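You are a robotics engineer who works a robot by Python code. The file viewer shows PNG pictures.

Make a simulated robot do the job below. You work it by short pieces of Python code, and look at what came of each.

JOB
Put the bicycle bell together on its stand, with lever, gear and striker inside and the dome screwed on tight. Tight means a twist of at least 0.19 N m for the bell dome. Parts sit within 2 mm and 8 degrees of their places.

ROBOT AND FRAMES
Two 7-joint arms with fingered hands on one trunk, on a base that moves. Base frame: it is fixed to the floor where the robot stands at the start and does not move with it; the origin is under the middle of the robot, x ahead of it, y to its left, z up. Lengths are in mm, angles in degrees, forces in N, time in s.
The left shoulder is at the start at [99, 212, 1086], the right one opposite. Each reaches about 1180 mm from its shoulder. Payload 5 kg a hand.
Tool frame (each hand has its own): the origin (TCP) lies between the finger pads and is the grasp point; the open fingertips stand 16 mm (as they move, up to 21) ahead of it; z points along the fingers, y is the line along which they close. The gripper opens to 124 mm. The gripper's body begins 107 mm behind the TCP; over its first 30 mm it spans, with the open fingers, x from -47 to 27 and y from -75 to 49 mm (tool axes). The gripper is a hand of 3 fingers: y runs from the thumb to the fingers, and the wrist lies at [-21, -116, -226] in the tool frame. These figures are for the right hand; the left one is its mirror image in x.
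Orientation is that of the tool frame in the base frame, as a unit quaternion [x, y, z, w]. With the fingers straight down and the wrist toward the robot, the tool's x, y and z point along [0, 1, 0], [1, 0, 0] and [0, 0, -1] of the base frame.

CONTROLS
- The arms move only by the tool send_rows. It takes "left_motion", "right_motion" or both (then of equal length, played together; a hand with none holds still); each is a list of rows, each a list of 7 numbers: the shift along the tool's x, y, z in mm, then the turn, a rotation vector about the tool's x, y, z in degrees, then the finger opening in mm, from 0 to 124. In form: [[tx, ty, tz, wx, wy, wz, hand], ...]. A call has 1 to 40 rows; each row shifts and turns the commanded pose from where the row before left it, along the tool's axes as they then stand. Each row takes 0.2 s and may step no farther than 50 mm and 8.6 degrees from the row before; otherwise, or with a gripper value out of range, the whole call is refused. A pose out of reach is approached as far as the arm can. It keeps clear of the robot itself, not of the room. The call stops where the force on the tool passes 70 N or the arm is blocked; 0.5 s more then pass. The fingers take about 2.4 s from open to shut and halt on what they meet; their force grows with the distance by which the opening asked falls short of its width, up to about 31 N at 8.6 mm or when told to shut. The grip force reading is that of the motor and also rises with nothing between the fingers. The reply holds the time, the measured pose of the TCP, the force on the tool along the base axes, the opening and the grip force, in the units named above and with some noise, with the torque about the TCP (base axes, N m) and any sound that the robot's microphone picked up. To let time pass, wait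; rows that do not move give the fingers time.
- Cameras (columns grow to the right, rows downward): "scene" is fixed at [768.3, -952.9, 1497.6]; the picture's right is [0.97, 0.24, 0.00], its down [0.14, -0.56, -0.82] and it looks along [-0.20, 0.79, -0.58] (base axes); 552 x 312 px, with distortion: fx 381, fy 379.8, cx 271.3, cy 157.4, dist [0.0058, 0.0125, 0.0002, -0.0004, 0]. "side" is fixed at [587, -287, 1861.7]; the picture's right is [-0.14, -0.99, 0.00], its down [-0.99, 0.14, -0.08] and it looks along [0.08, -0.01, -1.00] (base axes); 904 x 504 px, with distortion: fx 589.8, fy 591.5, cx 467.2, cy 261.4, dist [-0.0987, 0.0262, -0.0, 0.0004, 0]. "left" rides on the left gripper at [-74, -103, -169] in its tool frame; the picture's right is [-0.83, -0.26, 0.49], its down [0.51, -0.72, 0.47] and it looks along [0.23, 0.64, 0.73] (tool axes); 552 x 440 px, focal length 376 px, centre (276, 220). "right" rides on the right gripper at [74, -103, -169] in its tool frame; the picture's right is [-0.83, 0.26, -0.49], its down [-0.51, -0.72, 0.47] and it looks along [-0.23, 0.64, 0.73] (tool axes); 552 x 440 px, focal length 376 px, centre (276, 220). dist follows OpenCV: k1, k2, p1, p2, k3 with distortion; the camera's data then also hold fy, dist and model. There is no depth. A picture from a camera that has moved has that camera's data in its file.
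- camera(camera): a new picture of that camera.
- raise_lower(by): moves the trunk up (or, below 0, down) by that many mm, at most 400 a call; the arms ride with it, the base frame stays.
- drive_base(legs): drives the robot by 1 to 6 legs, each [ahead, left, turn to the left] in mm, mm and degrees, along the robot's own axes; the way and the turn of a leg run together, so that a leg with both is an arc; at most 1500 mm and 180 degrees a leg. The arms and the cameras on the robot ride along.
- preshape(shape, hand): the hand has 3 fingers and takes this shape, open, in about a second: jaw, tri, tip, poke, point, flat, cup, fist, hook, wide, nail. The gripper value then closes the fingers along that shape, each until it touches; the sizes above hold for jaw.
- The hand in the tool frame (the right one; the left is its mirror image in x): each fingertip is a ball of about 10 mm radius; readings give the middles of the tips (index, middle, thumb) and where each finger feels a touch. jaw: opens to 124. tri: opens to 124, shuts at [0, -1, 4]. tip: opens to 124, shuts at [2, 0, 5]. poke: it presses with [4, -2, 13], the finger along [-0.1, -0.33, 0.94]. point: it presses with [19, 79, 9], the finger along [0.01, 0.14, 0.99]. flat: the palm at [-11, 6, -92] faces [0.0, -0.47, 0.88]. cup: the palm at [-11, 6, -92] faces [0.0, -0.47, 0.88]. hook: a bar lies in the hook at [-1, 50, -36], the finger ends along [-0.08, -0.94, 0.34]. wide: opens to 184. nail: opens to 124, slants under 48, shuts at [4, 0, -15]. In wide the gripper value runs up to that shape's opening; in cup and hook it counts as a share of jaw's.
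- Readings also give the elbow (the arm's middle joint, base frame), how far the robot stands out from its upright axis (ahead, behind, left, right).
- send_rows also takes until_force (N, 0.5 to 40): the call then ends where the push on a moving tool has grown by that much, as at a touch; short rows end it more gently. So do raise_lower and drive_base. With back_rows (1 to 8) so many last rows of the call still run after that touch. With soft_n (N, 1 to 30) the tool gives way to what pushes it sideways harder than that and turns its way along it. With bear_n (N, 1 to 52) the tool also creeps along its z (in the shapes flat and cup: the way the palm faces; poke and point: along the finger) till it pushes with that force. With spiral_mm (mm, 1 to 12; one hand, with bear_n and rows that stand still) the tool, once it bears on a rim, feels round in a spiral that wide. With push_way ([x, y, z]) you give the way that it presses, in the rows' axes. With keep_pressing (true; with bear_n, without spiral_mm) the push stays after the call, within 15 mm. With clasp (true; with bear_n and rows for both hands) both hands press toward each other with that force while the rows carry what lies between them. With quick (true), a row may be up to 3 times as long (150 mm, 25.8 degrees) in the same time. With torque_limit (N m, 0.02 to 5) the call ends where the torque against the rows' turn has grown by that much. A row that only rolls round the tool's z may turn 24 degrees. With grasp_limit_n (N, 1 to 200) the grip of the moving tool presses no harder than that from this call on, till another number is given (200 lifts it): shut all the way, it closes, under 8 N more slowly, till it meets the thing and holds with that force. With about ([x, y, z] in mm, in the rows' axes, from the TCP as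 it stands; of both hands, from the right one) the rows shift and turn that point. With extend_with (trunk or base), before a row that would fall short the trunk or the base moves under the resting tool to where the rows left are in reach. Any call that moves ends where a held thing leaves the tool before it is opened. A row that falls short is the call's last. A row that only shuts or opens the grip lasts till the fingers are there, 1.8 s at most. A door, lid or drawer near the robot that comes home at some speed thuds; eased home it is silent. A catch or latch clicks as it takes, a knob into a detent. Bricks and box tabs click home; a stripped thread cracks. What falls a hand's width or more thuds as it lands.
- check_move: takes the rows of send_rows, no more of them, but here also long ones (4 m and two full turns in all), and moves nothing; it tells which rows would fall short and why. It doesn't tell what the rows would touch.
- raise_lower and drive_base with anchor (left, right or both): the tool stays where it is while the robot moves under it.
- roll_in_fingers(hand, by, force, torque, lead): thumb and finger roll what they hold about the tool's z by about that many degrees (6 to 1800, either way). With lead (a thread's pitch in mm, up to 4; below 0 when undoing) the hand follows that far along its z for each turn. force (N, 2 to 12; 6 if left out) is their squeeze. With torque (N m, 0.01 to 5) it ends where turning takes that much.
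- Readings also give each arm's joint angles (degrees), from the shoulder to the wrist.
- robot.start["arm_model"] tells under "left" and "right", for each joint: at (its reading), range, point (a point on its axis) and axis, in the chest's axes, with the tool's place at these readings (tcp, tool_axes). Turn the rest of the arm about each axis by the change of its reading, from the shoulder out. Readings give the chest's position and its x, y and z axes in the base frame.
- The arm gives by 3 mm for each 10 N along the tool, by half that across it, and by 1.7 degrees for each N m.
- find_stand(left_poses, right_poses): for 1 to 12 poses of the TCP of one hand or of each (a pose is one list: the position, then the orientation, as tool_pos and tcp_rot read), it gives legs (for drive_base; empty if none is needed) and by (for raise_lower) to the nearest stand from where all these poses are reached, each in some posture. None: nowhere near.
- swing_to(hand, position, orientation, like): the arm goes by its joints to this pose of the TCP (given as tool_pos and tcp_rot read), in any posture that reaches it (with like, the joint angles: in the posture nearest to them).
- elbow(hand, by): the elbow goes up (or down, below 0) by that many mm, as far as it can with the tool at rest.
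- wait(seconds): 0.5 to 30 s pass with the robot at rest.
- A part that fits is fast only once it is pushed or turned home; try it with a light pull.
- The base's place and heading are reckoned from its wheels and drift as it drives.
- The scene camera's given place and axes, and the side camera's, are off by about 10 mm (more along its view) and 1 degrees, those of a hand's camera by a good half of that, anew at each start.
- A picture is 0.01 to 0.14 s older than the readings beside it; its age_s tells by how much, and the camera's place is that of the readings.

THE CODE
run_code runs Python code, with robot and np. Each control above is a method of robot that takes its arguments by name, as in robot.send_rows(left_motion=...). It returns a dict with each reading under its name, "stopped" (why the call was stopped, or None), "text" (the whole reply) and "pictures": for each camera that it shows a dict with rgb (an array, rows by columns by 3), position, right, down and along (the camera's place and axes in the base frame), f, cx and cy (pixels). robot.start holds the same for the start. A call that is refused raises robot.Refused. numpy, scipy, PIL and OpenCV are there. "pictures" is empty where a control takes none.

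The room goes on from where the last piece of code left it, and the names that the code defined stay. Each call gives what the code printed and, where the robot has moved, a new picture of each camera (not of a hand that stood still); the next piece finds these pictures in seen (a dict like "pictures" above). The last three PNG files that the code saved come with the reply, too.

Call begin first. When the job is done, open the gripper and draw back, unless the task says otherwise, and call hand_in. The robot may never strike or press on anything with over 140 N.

Request:
begin()

```text
The code runs in /workdir/runs/start0.
t: 0.0
left_tool_pos: [714.6, -30.2, 1196.6]
left_tcp_rot: [0.706, 0.708, 0.0, -0.001]
left_wrist_force: [-0.1, -0.3, 0.0]
left_wrist_torque: [0.0, -0.01, 0.03]
left_grip_width: 123.5
left_grip_force: 0.0
left_shape: jaw
left_fingertips: [[-8.8, 71.3, 3.2], [15.6, 71.5, 4.7], [0.7, -72.4, 2.2]]
left_joint angles: [134.0, 20.6, -56.2, 101.1, 65.1, -115.2, 66.7]
left_elbow: [551.4, 350.4, 1167.6]
right_tool_pos: [438.4, -538.1, 1133.1]
right_tcp_rot: [0.707, 0.707, 0.0, 0.0]
right_wrist_force: [-0.5, -0.5, -0.2]
right_wrist_torque: [0.04, 0.0, 0.0]
right_grip_width: 123.6
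right_grip_force: 0.1
right_shape: jaw
right_fingertips: [[8.5, 71.3, 4.6], [-16.9, 71.6, 5.6], [-0.2, -72.0, 2.6]]
right_joint angles: [12.9, 76.5, 76.6, 124.3, 93.3, -106.7, 22.1]
right_elbow: [76.5, -689.8, 1011.9]
trunk travel left (down, up): [-275.0, 288.0]
robot x, y, heading: [-2.8, 1.1, -0.0]
stands out: [810.0, 297.0, 439.0, 762.0]
chest position: [83.3, -0.5, 1097.4]
chest axes: [[0.8074, 0.0, -0.59], [0.0, 1.0, 0.0], [0.59, 0.0, 0.8074]]
at 0 s; pictures: scene, right, left, side
```

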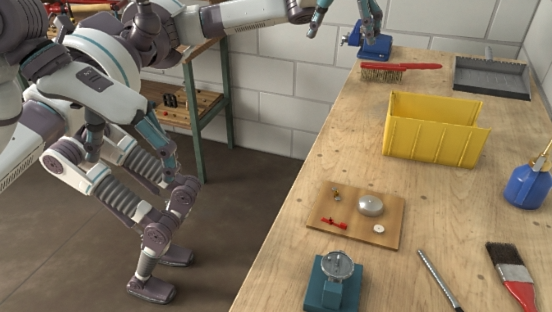

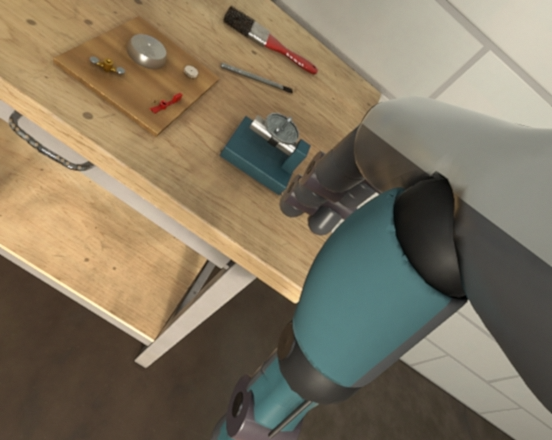

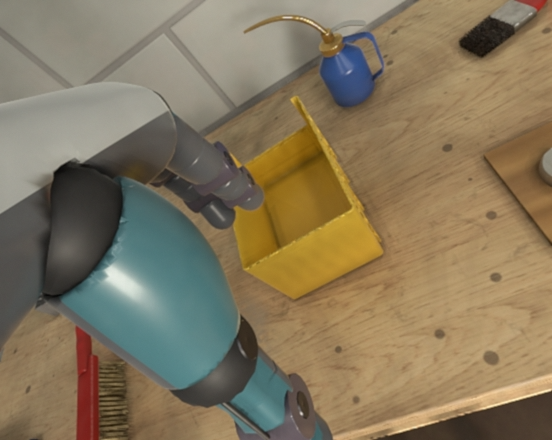

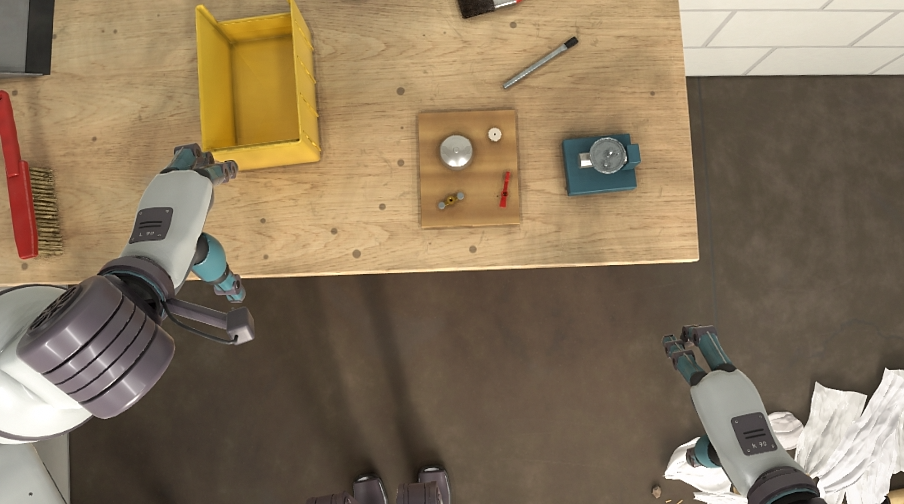

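```python
import numpy as np, cv2, json
from PIL import Image
from scipy.spatial.transform import Rotation as Rot
S=robot.start
print(S.keys())
for k,p in S['pictures'].items():
    print(k,{a:(b if a!='rgb' else b.shape) for a,b in p.items()})
print(S['arm_model'])
def crop(p,x0,y0,x1,y1,s,name):
    im=p['rgb'][y0:y1,x0:x1]
    im=cv2.resize(im,None,fx=s,fy=s,interpolation=cv2.INTER_CUBIC)
    Image.fromarray(im).save(name)
crop(S['pictures']['side'],400,90,660,240,5,'a.png')
crop(S['pictures']['scene'],290,170,420,312,7,'b.png')
crop(S['pictures']['right'],40,0,330,210,4,'c.png')
```

```text
dict_keys(['stopped', 'text', 't', 'left_tool_pos', 'left_tcp_rot', 'left_wrist_force', 'left_wrist_torque', 'left_grip_width', 'left_grip_force', 'left_shape', 'left_fingertips', 'left_joint angles', 'left_elbow', 'right_tool_pos', 'right_tcp_rot', 'right_wrist_force', 'right_wrist_torque', 'right_grip_width', 'right_grip_force', 'right_shape', 'right_fingertips', 'right_joint angles', 'right_elbow', 'trunk travel left (down, up)', 'robot x, y, heading', 'stands out', 'chest position', 'chest axes', 'pictures', 'arm_model'])
scene {'position': array([ 768.3, -952.9, 1497.6]), 'right': array([0.9699, 0.2436, 0.    ]), 'down': array([ 0.1405, -0.5593, -0.8169]), 'along': array([-0.199 ,  0.7923, -0.5767]), 'f': 381.0, 'cx': 271.3, 'cy': 157.4, 'fy': 379.8, 'dist': array([ 0.0058,  0.0125,  0.0002, -0.0004,  0.    ]), 'model': 'radial', 'age_s': 0.051, 'rgb': (312, 552, 3)}
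right {'position': array([ 335.5, -464.6, 1301.2]), 'right': array([ 0.2617, -0.8302,  0.4922]), 'down': array([-0.7211, -0.5072, -0.472 ]), 'along': array([ 0.6416, -0.2314, -0.7314]), 'f': 375.6, 'cx': 276.0, 'cy': 220.0, 'age_s': 0.04, 'rgb': (440, 552, 3)}
left {'position': array([ 610.7, -102.1, 1365.1]), 'right': array([-0.2617, -0.8299, -0.4926]), 'down': array([-0.7221,  0.5071, -0.4706]), 'along': array([ 0.6404,  0.2326, -0.7319]), 'f': 375.6, 'cx': 276.0, 'cy': 220.0, 'age_s': 0.055, 'rgb': (440, 552, 3)}
side {'position': array([ 587. , -287. , 1861.7]), 'right': array([-0.1405, -0.9901,  0.    ]), 'down': array([-0.9866,  0.14  , -0.0842]), 'along': array([ 0.0833, -0.0118, -0.9965]), 'f': 589.8, 'cx': 467.2, 'cy': 261.4, 'fy': 591.5, 'dist': array([-0.0987,  0.0262, -0.    ,  0.0004,  0.    ]), 'model': 'radial', 'age_s': 0.051, 'rgb': (504, 904, 3)}
{'left': {'at': [133.99, 20.6, -56.18, 101.08, 65.09, -115.17, 66.66], 'range': [[-66.0, 170.0], [-23.0, 147.0], [-147.0, 147.0], [2.0, 144.0], [-164.0, 164.0], [-115.0, 115.0], [-172.0, 172.0]], 'point': [[20.0, 127.9, 0.0], [20.0, 211.7, 0.0], [116.6, 262.2, 93.3], [335.9, 352.1, 332.7], [315.7, 241.8, 425.8], [224.9, -7.7, 566.1], [277.5, -7.7, 550.1]], 'axis': [[0.0, -1.0, 0.0], [-0.6945, 0.0, 0.7195], [-0.6735, -0.3519, -0.6501], [0.7179, -0.5209, -0.4618], [0.3023, 0.8308, -0.4672], [-0.2663, -0.397, -0.8783], [-0.9569, -0.0004, 0.2903]], 'slides': [False, False, False, False, False, False, False], 'tcp': [451.4, -29.0, 452.2], 'tool_axes': [[-0.0006, 1.0, -0.0007], [0.8078, 0.0009, 0.5895], [0.5895, -0.0002, -0.8078]]}, 'right': {'at': [12.9, 76.52, 76.64, 124.27, 93.34, -106.69, 22.09], 'range': [[-66.0, 170.0], [-23.0, 147.0], [-147.0, 147.0], [2.0, 144.0], [-164.0, 164.0], [-115.0, 115.0], [-172.0, 172.0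]], 'point': [[20.0, -128.0, 0.0], [20.0, -211.7, 0.0], [27.5, -351.3, -32.6], [45.4, -685.1, -73.7], [44.7, -667.7, 71.0], [39.4, -559.5, 351.1], [92.0, -559.5, 335.2]], 'axis': [[0.0, -1.0, 0.0], [-0.9748, 0.0, -0.2233], [0.052, -0.9725, -0.2272], [-0.9985, -0.0538, 0.0018], [-0.0178, 0.3601, 0.9327], [0.1089, -0.9266, 0.3598], [0.9571, 0.0, -0.2897]], 'slides': [False, False, False, False, False, False, False], 'tcp': [265.9, -538.2, 237.4], 'tool_axes': [[0.0001, 1.0, 0.0001], [0.8074, -0.0001, 0.5901], [0.5901, 0.0, -0.8074]]}}
at 0 s; pictures: a.png, b.png, c.png
```

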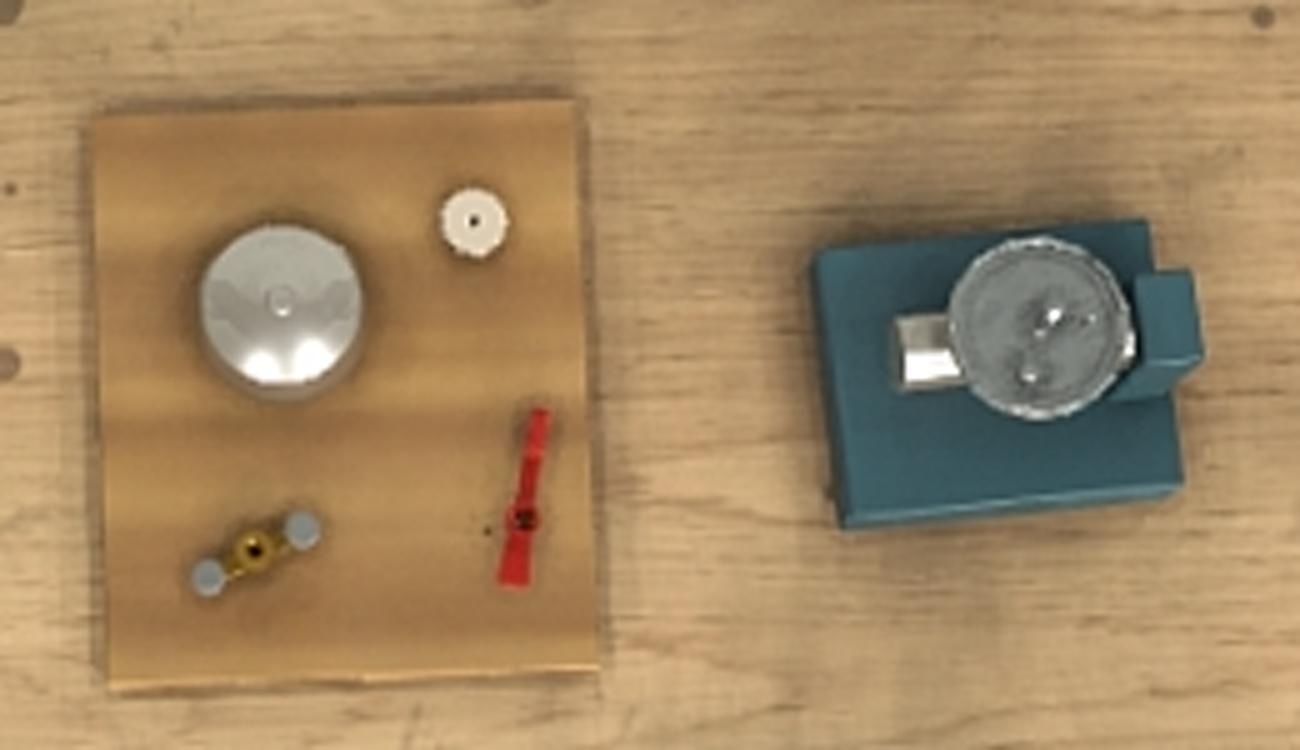

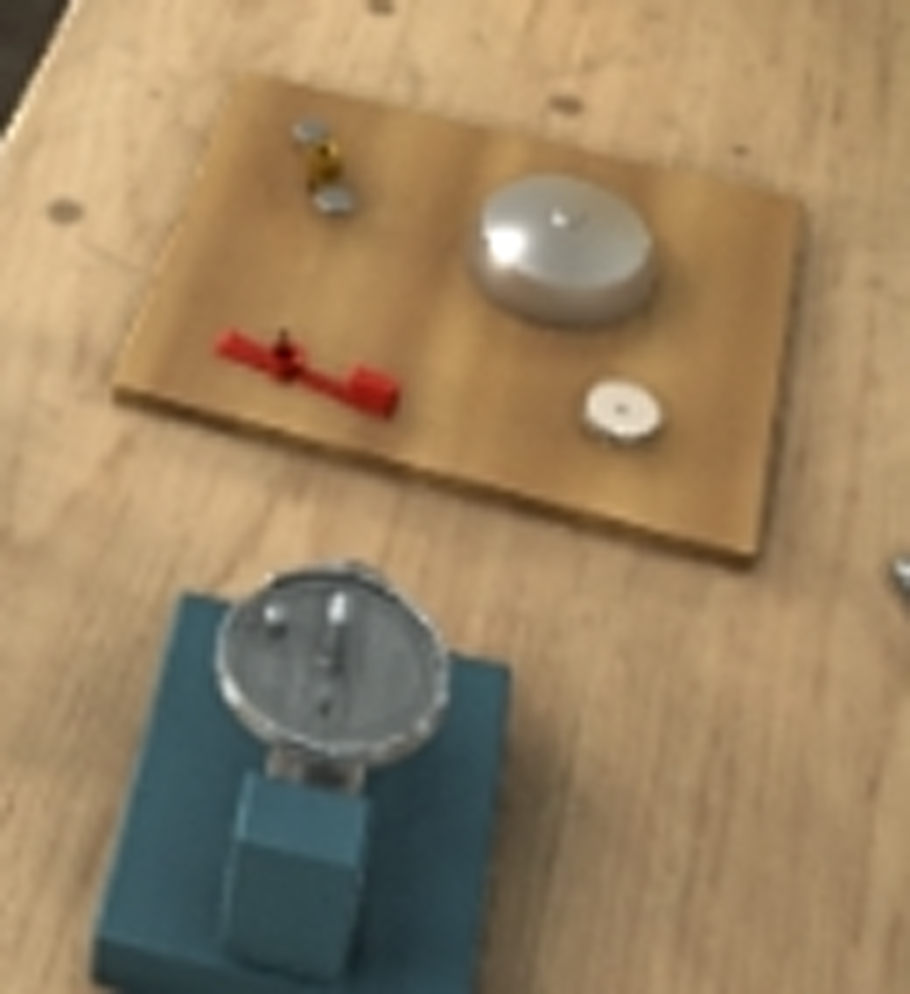

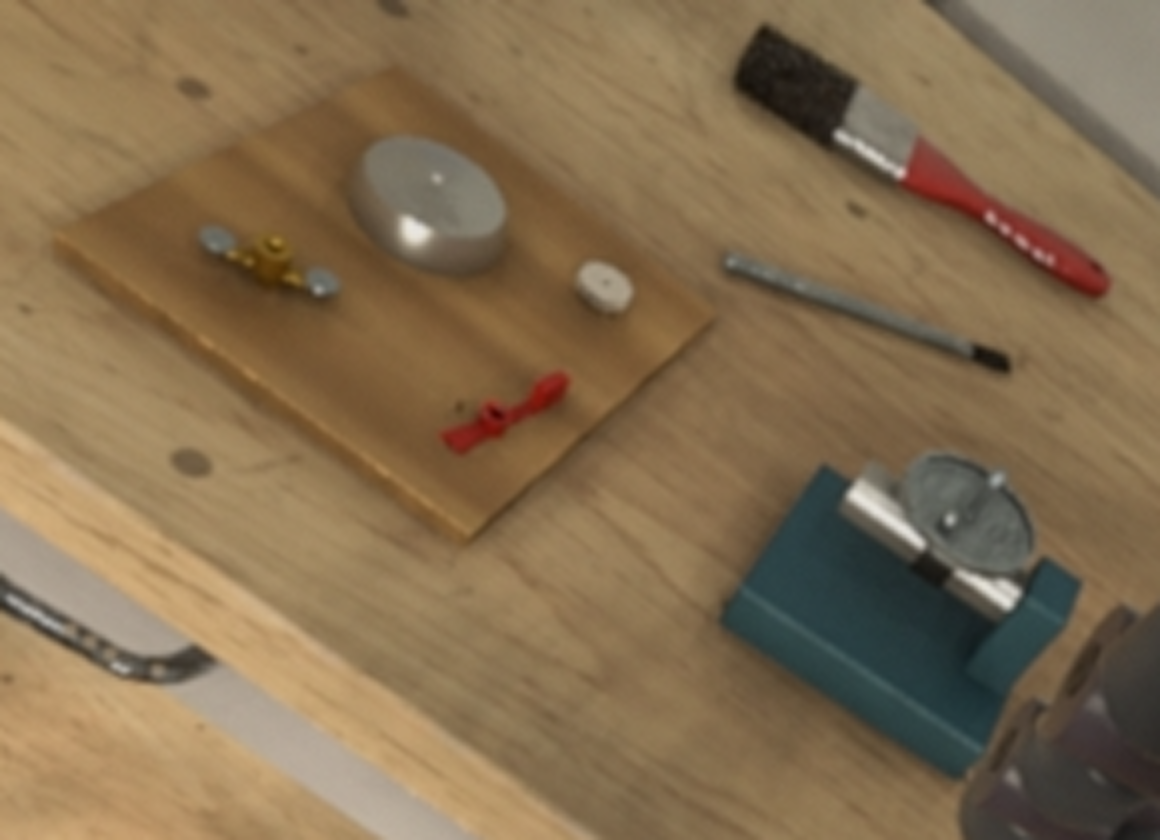

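```python
def K(p): return np.array([[p['f'],0,p['cx']],[0,p.get('fy',p['f']),p['cy']],[0,0,1.]])
def Rc(p): return np.array([p['right'],p['down'],p['along']],float)
def ray(p,uv):
    d=np.array(p.get('dist',np.zeros(5)),float)
    n=cv2.undistortPoints(np.array([[uv]],float),K(p),d)[0,0]
    v=Rc(p).T@np.array([n[0],n[1],1.]); return np.array(p['position'],float),v/np.linalg.norm(v)
def proj(p,X):
    X=np.atleast_2d(np.array(X,float))
    Xc=(X-np.array(p['position']))@Rc(p).T
    uv,_=cv2.projectPoints(Xc,np.zeros(3),np.zeros(3),K(p),np.array(p.get('dist',np.zeros(5)),float))
    return uv[:,0,:]
def atz(p,uv,z):
    o,v=ray(p,uv); return o+v*(z-o[2])/v[2]
def tri(obs):
    A=np.zeros((3,3));b=np.zeros(3);rs=[ray(p,uv) for p,uv in obs]
    for o,v in rs:
        M=np.eye(3)-np.outer(v,v);A+=M;b+=M@o
    X=np.linalg.solve(A,b)
    return X,[float(np.linalg.norm(np.cross(X-o,v))) for o,v in rs]
np.set_printoptions(precision=2,suppress=True,linewidth=150)
P0=S['pictures']
def sd(u,v): return (P0['side'],(400+(u+.5)/5-.5,90+(v+.5)/5-.5))
def sc(u,v): return (P0['scene'],(290+(u+.5)/7-.5,170+(v+.5)/7-.5))
def rt(u,v): return (P0['right'],(40+(u+.5)/4-.5,(v+.5)/4-.5))
pts={'gear':[sd(474,221),sc(622,409),rt(605,283)],
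'dome':[sd(281,299),sc(566,215),rt(438,178)],
'striker':[sd(255,550),sc(325,152),rt(275,243)],
'lever':[sd(524,518),sc(286,352),rt(494,412)],
'post':[sd(1055,314),sc(339,600),rt(998,478)],
'lpin':[sd(1031,375),sc(273,613),rt(951,518)],
'trayc1':[sd(598,665),sc(115,388),rt(467,535)],
'trayc2':[sd(576,101),sc(755,553),rt(713,315)],
'trayc3':[sd(110,682),sc(245,73),rt(55,237)],
}
for k,o in pts.items(): print(k,tri(o), tri(o[:2])[0], tri(o[1:])[0])
```

```text
gear (array([ 852.09, -368.43,  925.14]), [12.860960378554974, 9.443036303486203, 10.810023194530256]) [ 852.43 -370.75  940.53] [ 843.01 -368.17  925.92]
dome (array([ 831.56, -303.16,  938.4 ]), [12.650148382558617, 10.27978933536945, 11.808696351207017]) [ 832.09 -305.79  954.42] [ 822.27 -304.15  939.88]
striker (array([ 754.85, -284.63,  934.79]), [10.74522457455389, 8.65989084094933, 9.682047576980379]) [ 756.4  -286.88  947.92] [ 747.06 -286.07  936.79]
lever (array([ 753.33, -370.15,  926.76]), [12.165474361408435, 8.639521145963727, 10.129707407330038]) [ 755.42 -372.72  941.34] [ 745.19 -369.43  927.63]
post (array([ 778.21, -527.88, 1004.4 ]), [12.033204085996248, 8.169422557031899, 9.24124263698338]) [ 779.51 -529.45 1018.  ] [ 770.13 -524.91 1003.43]
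lpin (array([ 763.84, -521.82,  989.48]), [12.252174770586976, 8.026244385349422, 8.742892451854614]) [ 765.38 -523.68 1002.76] [ 755.64 -518.96  988.74]
trayc1 (array([ 704.71, -387.68,  917.78]), [11.672878821108215, 7.86246744415707, 9.505592259947388]) [ 707.66 -390.18  931.58] [ 697.17 -386.6   918.59]
trayc2 (array([ 890.17, -406.97,  915.4 ]), [13.735308794344368, 9.7024044469539, 11.735574695123349]) [ 889.82 -409.9   933.11] [ 881.37 -405.08  914.87]
trayc3 (array([ 722.04, -232.13,  917.99]), [10.804638413791736, 9.795645976449373, 11.59637815155524]) [ 724.45 -235.4   933.79] [ 714.65 -233.57  920.02]
at 0 s; pictures: none, as the robot has not moved
```

```python
last={'r':S}
LOG=[]
def upd(r):
    last['r']=r; return r
def pose(h,r=None):
    r=r or last['r']
    return np.array(r[h+'_tool_pos'],float),Rot.from_quat(r[h+'_tcp_rot']).as_matrix()
RD=np.array([[0,1,0],[1,0,0],[0,0,-1.]]).T
def Rz(a): return Rot.from_euler('z',a,degrees=True).as_matrix()
def Ry(a): return Rot.from_euler('y',a,degrees=True).as_matrix()
def Rx(a): return Rot.from_euler('x',a,degrees=True).as_matrix()
grip={'left':123.5,'right':123.6}
def mkrows(p0,R0,p1,R1,g,step=30,astep=6,nmin=1):
    rv=Rot.from_matrix(R0.T@R1).as_rotvec(degrees=True)
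    n=int(max(nmin,np.ceil(np.linalg.norm(p1-p0)/step),np.ceil(np.linalg.norm(rv)/astep)))
    rows=[];R=R0.copy();dR=Rot.from_rotvec(rv/n,degrees=True).as_matrix()
    for i in range(n):
        t=R.T@((p1-p0)/n); rows.append([*map(float,t),*map(float,rv/n),float(g)]);R=R@dR
    return rows
def brief(r,h):
    p,R=pose(h,r)
    print(h,'t',r['t'],'pos',p,'z',R[:,2].round(3),'yaw %.1f'%np.degrees(np.arctan2(R[1,1],R[0,1])),'F',r[h+'_wrist_force'],'T',r[h+'_wrist_torque'],'w',r[h+'_grip_width'],'gf',r[h+'_grip_force'],'stop',r['stopped'])
def goto(h,p1,R1=None,g=None,step=30,astep=6,quiet=False,hold=0,**kw):
    p0,R0=pose(h)
    if R1 is None: R1=R0
    if g is None: g=grip[h]
    grip[h]=g
    rows=mkrows(p0,R0,np.array(p1,float),R1,g,step,astep)+[[0,0,0,0,0,0,float(g)]]*hold
    for i in range(0,len(rows),40):
        r=upd(robot.send_rows(**{h+'_motion':rows[i:i+40]},**kw))
        if r['stopped']: break
    if not quiet: brief(r,h)
    return r
r=goto('right',[700,-420,1120],RD)
print(r['text'])
print(r['pictures'].keys())
```

```text
right t 2.6 pos [ 698.9 -420.4 1120.9] z [-0.  0. -1.] yaw 0.0 F [0.5, 0.3, 0.3] T [0.0, -0.04, 0.02] w 123.9 gf 0.0 stop None
t: 2.6
left_tool_pos: [714.4, -30.4, 1196.9]
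left_tcp_rot: [0.707, 0.707, 0.0, -0.001]
left_wrist_force: [-0.9, 0.2, -0.6]
left_wrist_torque: [-0.02, 0.01, -0.02]
left_grip_width: 123.5
left_grip_force: 0.0
left_shape: jaw
left_fingertips: [[-8.8, 71.3, 3.2], [15.6, 71.5, 4.7], [0.7, -72.4, 2.2]]
left_joint angles: [133.9, 20.6, -56.2, 101.1, 65.1, -115.1, 66.7]
left_elbow: [549.7, 350.7, 1166.5]
right_tool_pos: [698.9, -420.4, 1120.9]
right_tcp_rot: [0.707, 0.707, 0.0, -0.001]
right_wrist_force: [0.5, 0.3, 0.3]
right_wrist_torque: [0.0, -0.04, 0.02]
right_grip_width: 123.9
right_grip_force: 0.0
right_shape: jaw
right_fingertips: [[8.5, 71.3, 4.6], [-16.9, 71.6, 5.6], [-0.2, -72.0, 2.6]]
right_joint angles: [-1.3, 107.8, 60.8, 108.7, 90.0, -75.1, 35.3]
right_elbow: [218.2, -659.2, 1216.4]
right joints allow a turn about the tool's z of: [140.0, -160.0]
trunk travel left (down, up): [-275.0, 288.0]
robot x, y, heading: [-2.8, 1.1, -0.0]
stands out: [809.0, 297.0, 439.0, 745.0]
chest position: [82.9, -0.7, 1097.8]
chest axes: [[0.8077, 0.0001, -0.5895], [0.0001, 1.0, 0.0002], [0.5895, -0.0002, 0.8077]]
dict_keys([])
at 3 s; pictures: scene, right, side
```

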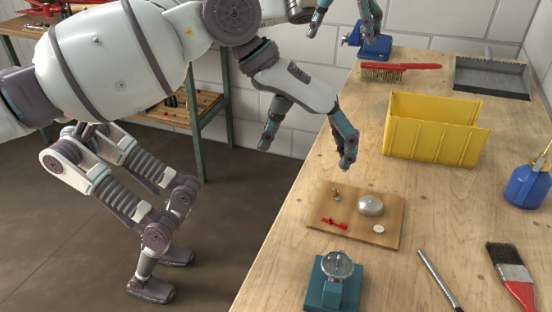

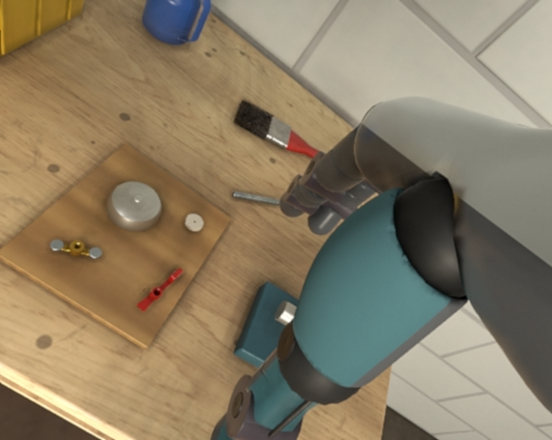

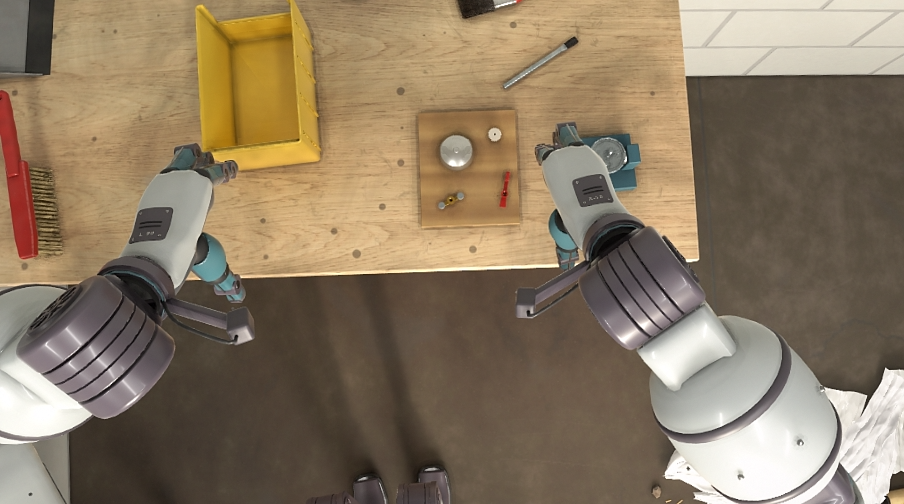

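```python
def cam(c):
    r=robot.camera(camera=c); p=r['pictures'][c]
    if c in('left','right') :
        p['tp'],p['tR']=pose(c,r if c+'_tool_pos' in r else None)
    return p
def setg(h,g,n=1,**kw):
    grip[h]=g
    r=upd(robot.send_rows(**{h+'_motion':[[0,0,0,0,0,0,float(g)]]*n},**kw)); return r
ims=[]
for sh in['tip','nail']:
    r=upd(robot.preshape(shape=sh,hand='right'))
    for g in (60,30,10):
        r=setg('right',g,3)
        print(sh,g,r['right_grip_width'],r['right_fingertips'],r['right_grip_force'],r['right_tool_pos'],r['t'])
        ims.append(cam('right')['rgb'])
Image.fromarray(np.vstack([np.hstack(ims[:3]),np.hstack(ims[3:])])).save('a.png')
print(robot.camera(camera='right')['text'])
```

```text
tip 60 59.8 [[0.3, 38.7, 4.6], [-12.7, -3.2, -57.2], [0.1, -41.0, 3.6]] 0.0 [698.3, -419.7, 1120.7] 5.5
tip 30 30.2 [[2.5, 23.4, 5.0], [-12.7, -3.2, -57.2], [-0.4, -25.7, 3.0]] 0.1 [698.3, -419.7, 1120.6] 7.3
tip 10 9.9 [[3.0, 14.9, 4.8], [-12.7, -3.2, -57.2], [-0.4, -16.1, 2.3]] 0.0 [698.3, -419.7, 1120.6] 9.3
nail 60 60.2 [[1.0, 39.4, -5.6], [-12.7, -3.2, -57.2], [0.2, -41.7, -6.1]] 0.0 [698.3, -419.7, 1120.6] 12.1
nail 30 30.5 [[4.7, 25.7, -14.8], [-12.6, -3.5, -55.9], [2.9, -26.1, -15.7]] 0.1 [698.3, -419.7, 1120.6] 14.1
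nail 10 9.2 [[4.5, 14.8, -14.1], [-13.4, -4.4, -57.6], [2.9, -16.4, -17.6]] 0.0 [698.3, -419.7, 1120.6] 15.8
taken
at 16 s; pictures: scene, right, side, a.png
```

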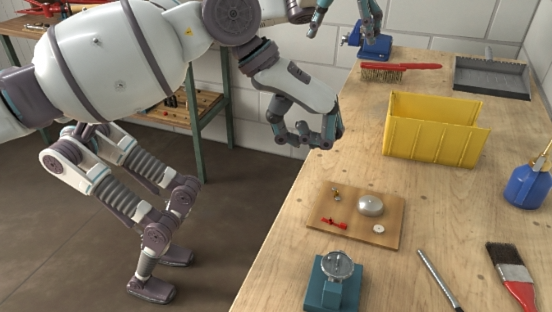

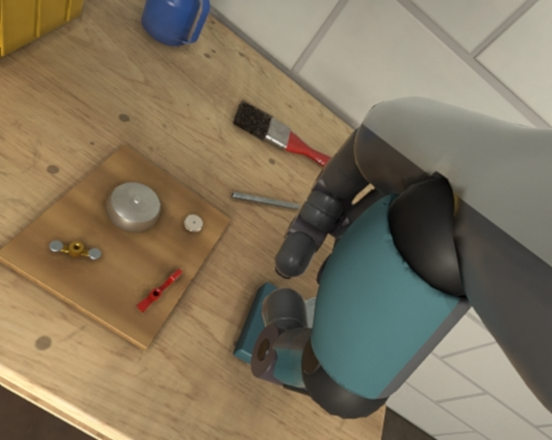

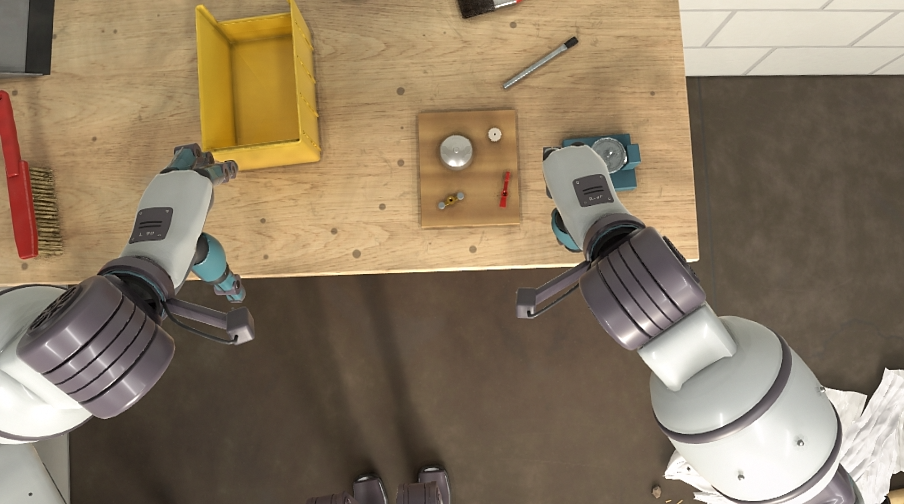

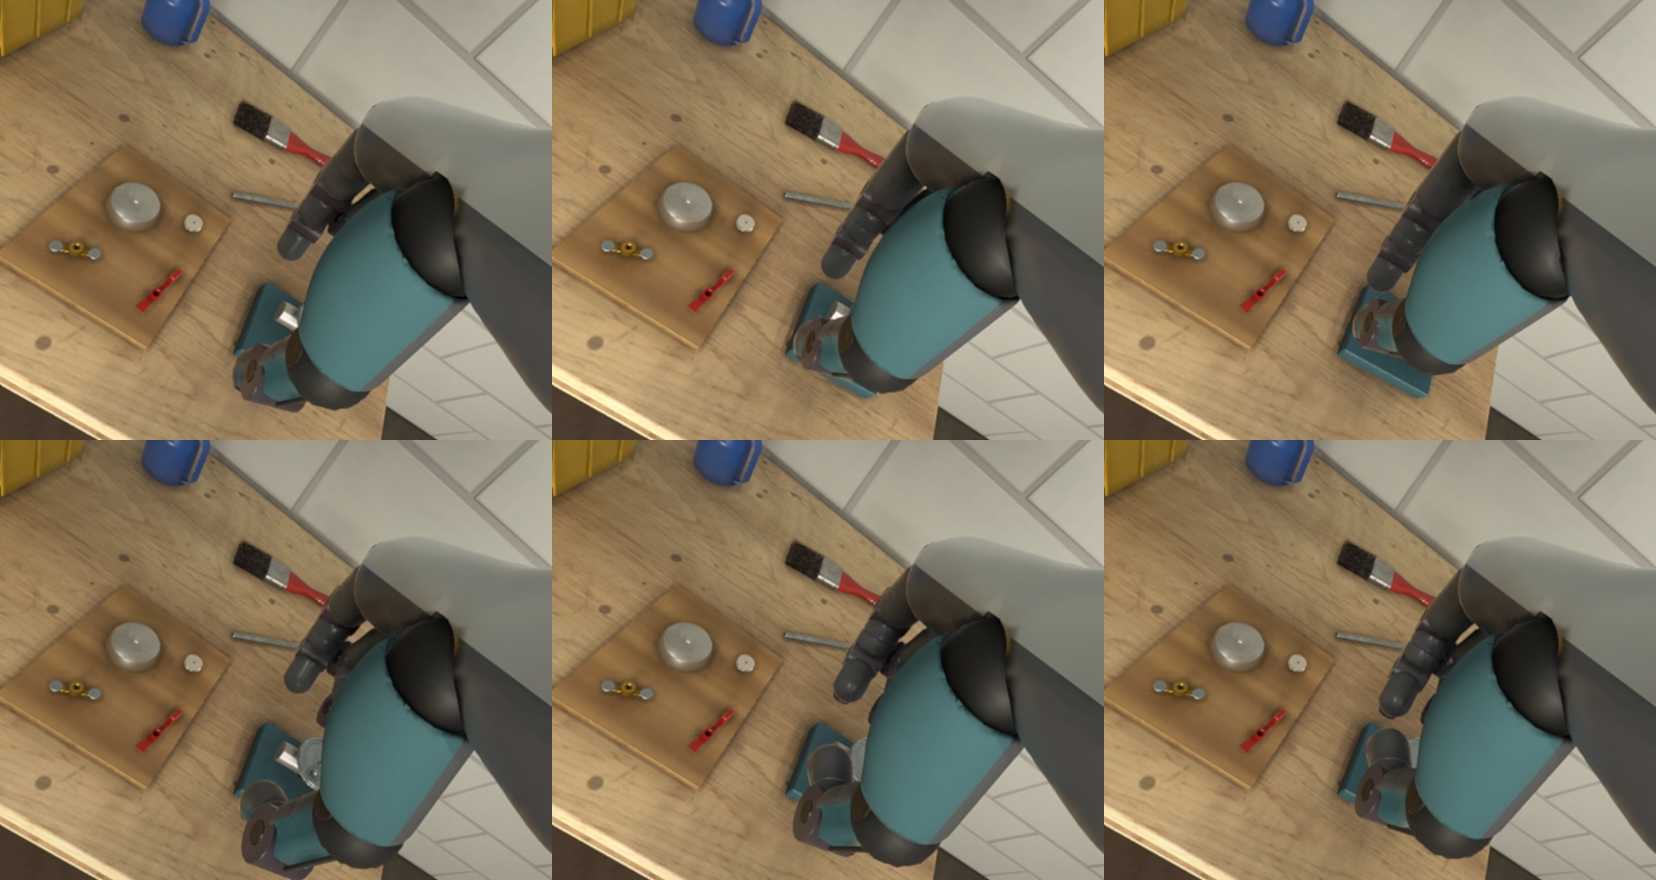

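```python
MNT={}
for h in('left','right'):
    p=P0[h];tp,tR=pose(h,S)
    MNT[h]=(tR.T@(p['position']-tp), tR.T@Rc(p).T)
    print(h,MNT[h])
r=upd(robot.preshape(shape='tip',hand='right')); setg('right',10,2)
CAL={'right':[],'left':[]}
def shot(h,store=True):
    r=upd(robot.wait(seconds=0.5))
    p=robot.camera(camera=h)['pictures'][h]
    p['tp'],p['tR']=pose(h,r);p['h']=h;p['tips']=r[h+'_fingertips'];p['w']=r[h+'_grip_width']
    if store: CAL[h].append(p)
    return p
def mosaic(ims,n,name):
    ims=list(ims)
    while len(ims)%n: ims.append(np.zeros_like(ims[0]))
    Image.fromarray(np.vstack([np.hstack(ims[i:i+n]) for i in range(0,len(ims),n)])).save(name)
for pos,R in [([700,-420,1120],RD),([770,-400,1060],RD),([740,-600,1070],RD),([830,-560,1070],Rz(40)@RD),([870,-340,1060],Rz(45)@RD),([700,-400,1060],Rz(-35)@RD)]:
    r=goto('right',pos,R)
    if r['stopped']: break
    shot('right')
mosaic([p['rgb'] for p in CAL['right']],3,'a.png')
```

```text
left (array([ -71.37, -104.34, -168.45]), array([[-0.83,  0.51,  0.23],
       [-0.26, -0.72,  0.64],
       [ 0.49,  0.47,  0.73]]))
right (array([  73.5, -102.9, -168.1]), array([[-0.83, -0.51, -0.23],
       [ 0.26, -0.72,  0.64],
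       [-0.49,  0.47,  0.73]]))
right t 20.4 pos [ 701.5 -421.  1119.2] z [ 0.  0. -1.] yaw 0.0 F [0.3, -0.1, -0.1] T [-0.04, 0.03, -0.04] w 9.9 gf 0.1 stop None
right t 22.2 pos [ 768.2 -399.1 1059.2] z [-0.  0. -1.] yaw 0.0 F [0.8, 0.7, 0.1] T [0.03, -0.04, 0.03] w 9.9 gf 0.0 stop None
right t 24.5 pos [ 740.4 -599.3 1070.2] z [-0.  0. -1.] yaw 0.2 F [0.1, -1.0, 0.1] T [-0.02, 0.0, 0.01] w 9.9 gf 0.1 stop None
right t 26.9 pos [ 831.2 -560.2 1069.8] z [ 0. -0. -1.] yaw 40.3 F [-0.7, -0.7, -0.2] T [0.05, 0.01, 0.01] w 9.9 gf 0.0 stop None
right t 29.5 pos [ 871.5 -342.7 1061.1] z [-0.01  0.   -1.  ] yaw 45.1 F [-1.3, -0.1, -0.6] T [0.0, 0.03, 0.03] w 9.9 gf 0.0 stop None
right t 33.3 pos [ 698.6 -396.8 1058.5] z [ 0.01  0.   -1.  ] yaw -35.5 F [0.5, 0.6, 0.4] T [0.01, 0.0, -0.01] w 9.9 gf 0.1 stop None
at 34 s; pictures: scene, right, side, a.png
```

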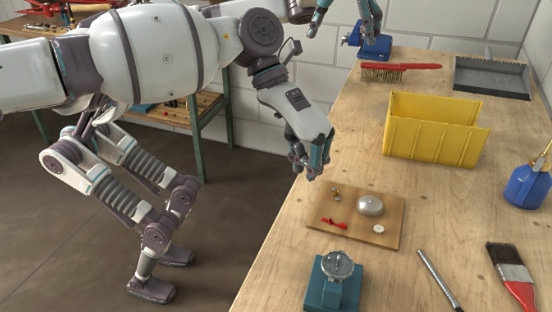

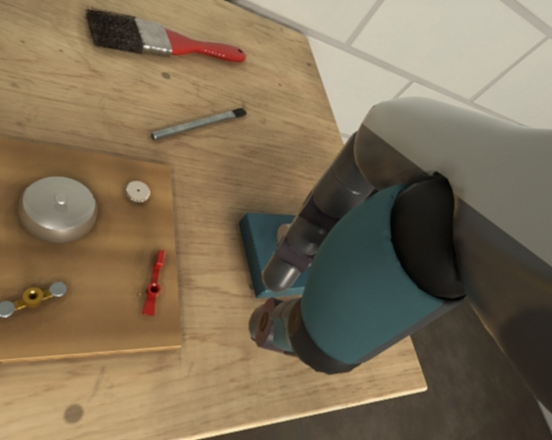

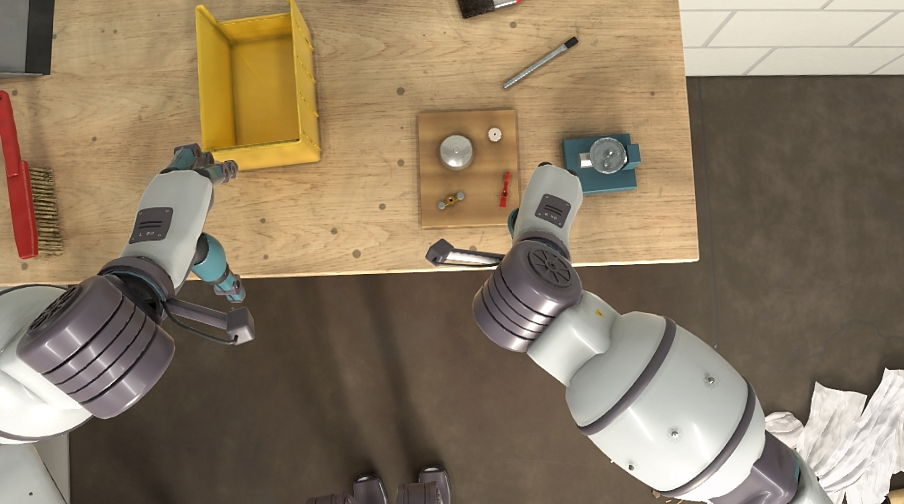

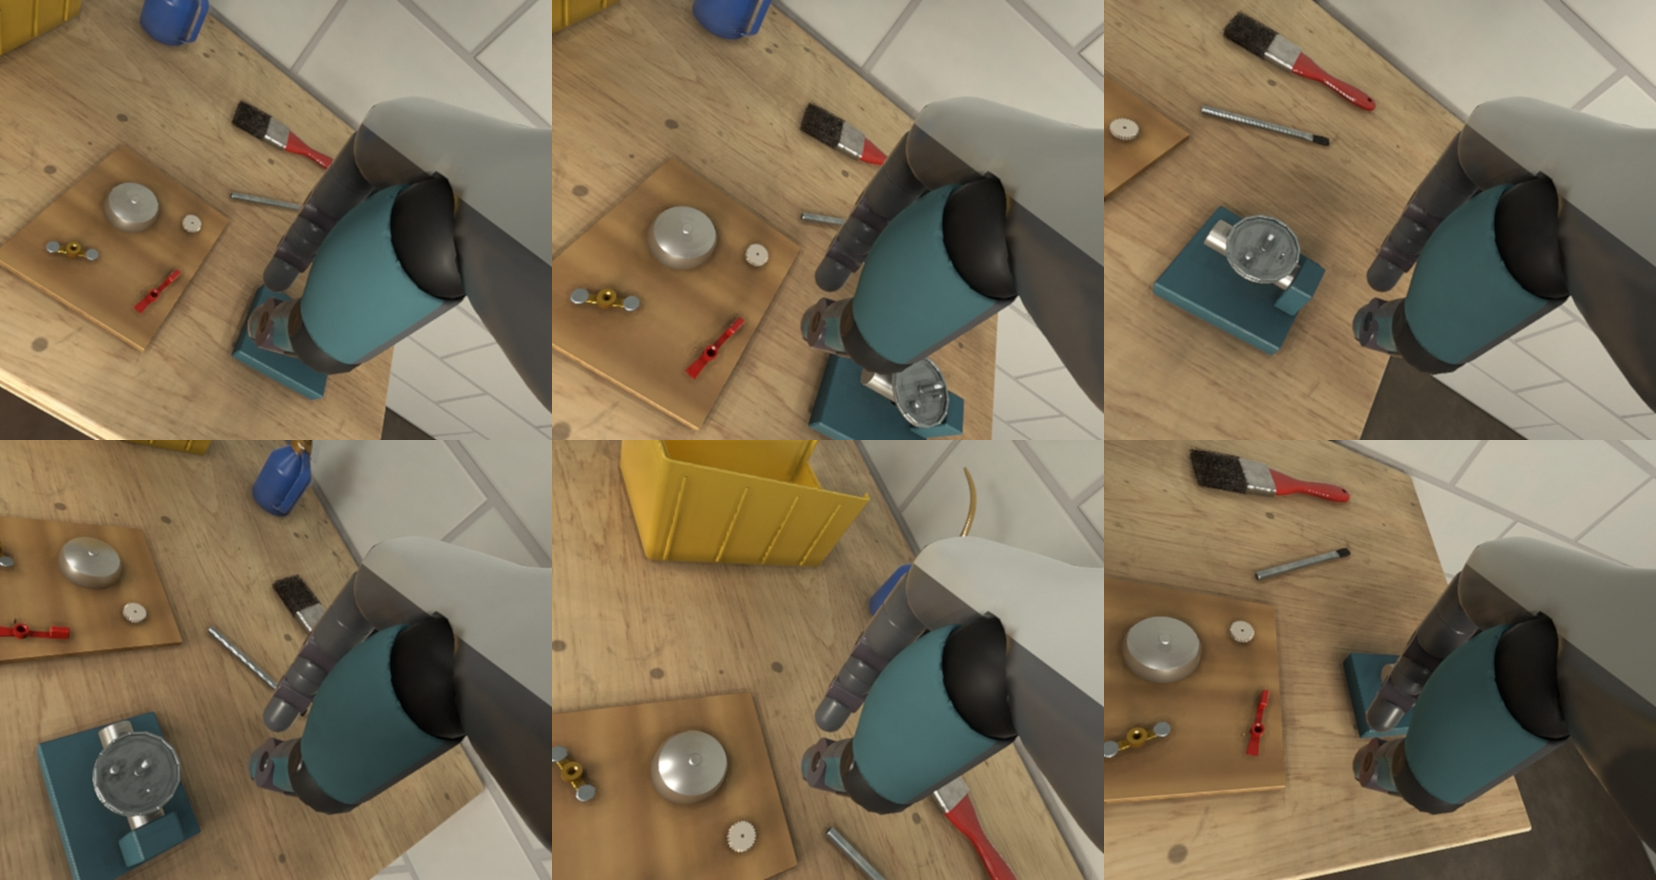

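```python
def lookpose(h,target,R,uv,dist):
    m,Rm=MNT[h]
    d=Rm@np.array([(uv[0]-276)/375.6,(uv[1]-220)/375.6,1]);d/=np.linalg.norm(d)
    return np.array(target,float)-R@(m+d*dist)
B=[775,-527,990];T=[790,-330,920]
plan=[(T,Rz(-20)@Ry(-25)@RD,(160,220),300),(B,Rz(-10)@Ry(-28)@RD,(170,220),250),(B,Rz(30)@Rx(20)@RD,(170,220),260),(B,Rz(0)@Ry(18)@RD,(160,150),270),(T,Rz(20)@Rx(-15)@Ry(15)@RD,(160,170),330),([780,-430,930],Rz(60)@Ry(-20)@RD,(150,230),350)]
for t,R,uv,d in plan:
    print(lookpose('right',t,R,uv,d))
```

```text
[ 679.36 -375.57  972.69]
[ 713.73 -591.54 1010.63]
[ 784.46 -621.69 1011.28]
[ 715.44 -630.85 1045.01]
[ 742.41 -421.75 1054.76]
[ 795.51 -572.42 1029.94]
at 34 s; pictures: none, as the robot has not moved
```

```python
for t,R,uv,d in plan:
    p=lookpose('right',t,R,uv,d)
    while p[2]<1050:
        d+=5;p=lookpose('right',t,R,uv,d)
    r=goto('right',p,R)
    if r['stopped']: break
    shot('right')
mosaic([p['rgb'] for p in CAL['right'][6:]],3,'a.png')
```

```text
right t 35.3 pos [ 593.8 -351.8 1052.7] z [ 0.31 -0.13 -0.94] yaw -23.6 F [0.4, 0.5, 0.3] T [0.03, 0.0, -0.01] w 9.9 gf 0.1 stop None
right t 38.0 pos [ 642.  -577.8 1053.4] z [ 0.46 -0.08 -0.88] yaw -9.4 F [-0.7, -0.3, -0.2] T [-0.03, 0.03, 0.0] w 9.9 gf 0.0 stop None
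right t 41.7 pos [ 767.5 -645.9 1048.9] z [-0.17  0.29 -0.94] yaw 30.1 F [-0.6, 1.0, 0.0] T [0.0, -0.01, 0.0] w 9.9 gf 0.0 stop None
right t 43.9 pos [ 712.5 -634.2 1054. ] z [-0.31  0.   -0.95] yaw -0.2 F [0.6, 0.3, 0.1] T [-0.02, -0.02, -0.06] w 9.9 gf 0.1 stop None
right t 47.2 pos [ 743.4 -421.8 1057.1] z [-0.16 -0.32 -0.93] yaw 16.2 F [0.8, 0.5, -0.4] T [0.01, -0.02, 0.0] w 9.9 gf 0.1 stop None
right t 50.9 pos [ 780.5 -596.4 1051.1] z [ 0.17  0.3  -0.94] yaw 59.9 F [-0.5, 0.1, -0.5] T [0.0, 0.01, -0.02] w 9.9 gf 0.1 stop None
at 51 s; pictures: scene, right, side, a.png
```

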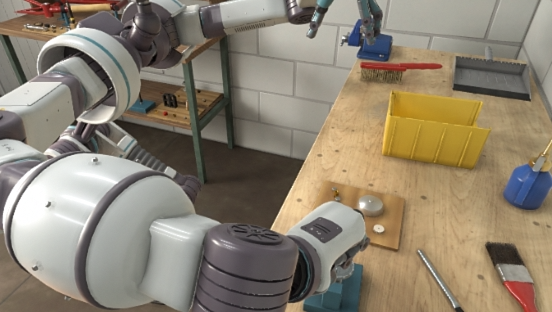

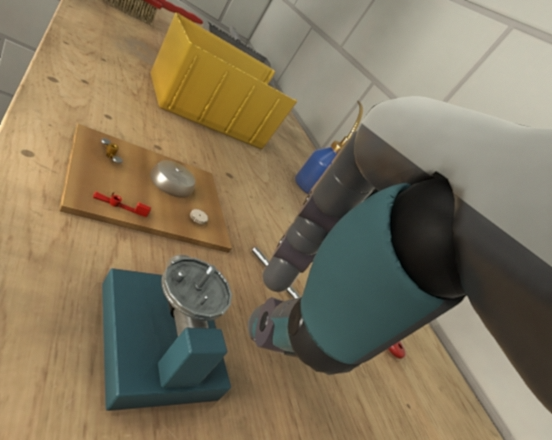

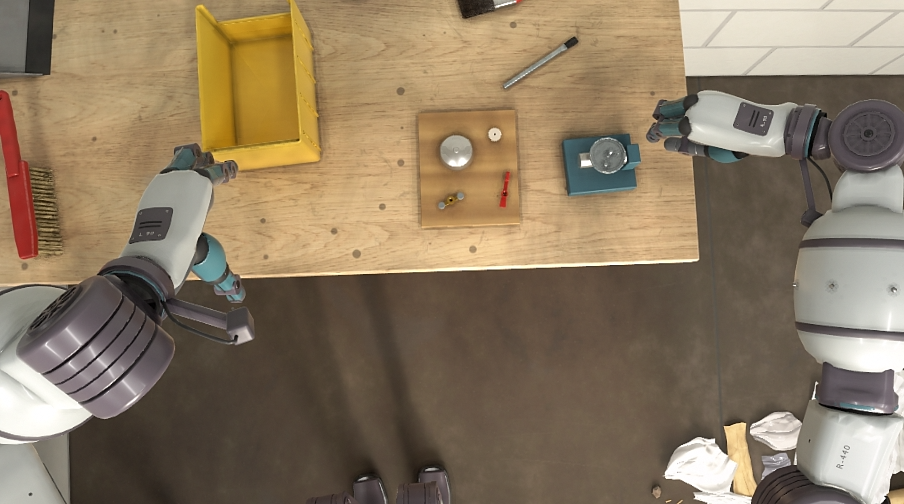

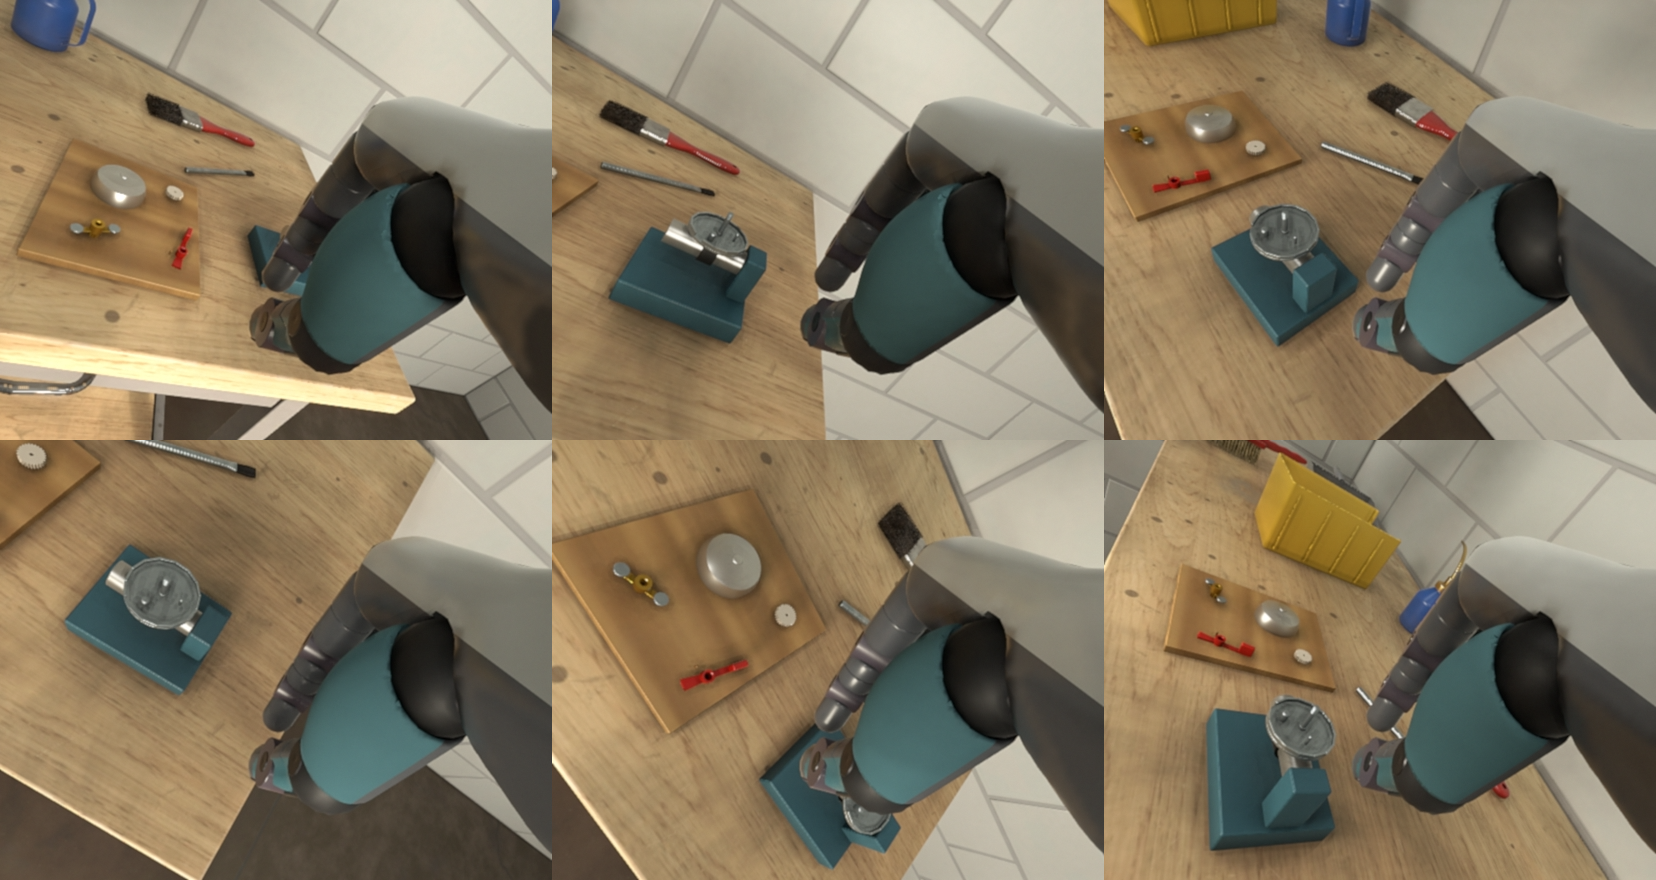

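```python
from scipy.optimize import least_squares
HM=np.ones((440,552),np.uint8)
cv2.fillPoly(HM,[np.array([[552,115],[400,88],[360,100],[335,150],[275,225],[255,270],[238,320],[250,360],[320,385],[360,380],[460,320],[552,430]])],0)
HMASK={'right':HM,'left':HM[:,::-1].copy()}
DEL={'right':np.zeros(6),'left':np.zeros(6),'side':np.zeros(6),'scene':np.zeros(6)}
def corr(p,d=None,e=None):
    h=p['h']; d=DEL[h] if d is None else d
    R=Rc(p).T; o=np.array(p['position'],float)+R@d[:3]
    R=R@Rot.from_rotvec(d[3:6],degrees=True).as_matrix()
    if e is not None:
        o=o+e[:3];R=Rot.from_rotvec(e[3:6],degrees=True).as_matrix()@R
    q=dict(p);q['position']=o;q['right'],q['down'],q['along']=R.T
    return q
X0,X1,Y0,Y1=620,1120,-680,-100
gx,gy=np.meshgrid(np.arange(X0,X1,1.),np.arange(Y0,Y1,1.),indexing='ij')
def rect(q,z):
    X=np.stack([gx.ravel(),gy.ravel(),np.full(gx.size,z)],1)
    Xc=(X-q['position'])@Rc(q).T
    uv=fproj(q,X).reshape(*gx.shape,2).astype(np.float32)
    im=cv2.remap(q['rgb'],uv[...,0],uv[...,1],cv2.INTER_CUBIC)
    m0=HMASK.get(q['h'],np.ones(q['rgb'].shape[:2],np.uint8))
    m=cv2.remap(m0,uv[...,0],uv[...,1],cv2.INTER_NEAREST)*(Xc[:,2].reshape(gx.shape)>50)
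    return im,m
def fproj(p,X):
    Xc=(np.atleast_2d(X)-np.array(p['position']))@Rc(p).T
    x=Xc[:,0]/Xc[:,2];y=Xc[:,1]/Xc[:,2]
    if 'dist' in p:
        k1,k2,p1,p2,k3=p['dist'];r2=x*x+y*y;s=1+k1*r2+k2*r2*r2
        x,y=x*s+2*p1*x*y+p2*(r2+2*x*x),y*s+p1*(r2+2*y*y)+2*p2*x*y
    return np.stack([p['f']*x+p['cx'],p.get('fy',p['f'])*y+p['cy']],1)
side0=dict(P0['side']);side0['h']='side'
scene0=dict(P0['scene']);scene0['h']='scene'
ims=[]
for p in CAL['right']+[side0,scene0]:
    im,m=rect(corr(p),910);ims.append((im*m[...,None])[::-1,::-1])
mosaic([cv2.resize(i,None,fx=.6,fy=.6,interpolation=cv2.INTER_AREA) for i in ims],5,'a.png')
```

```text
at 51 s; pictures: a.png
```

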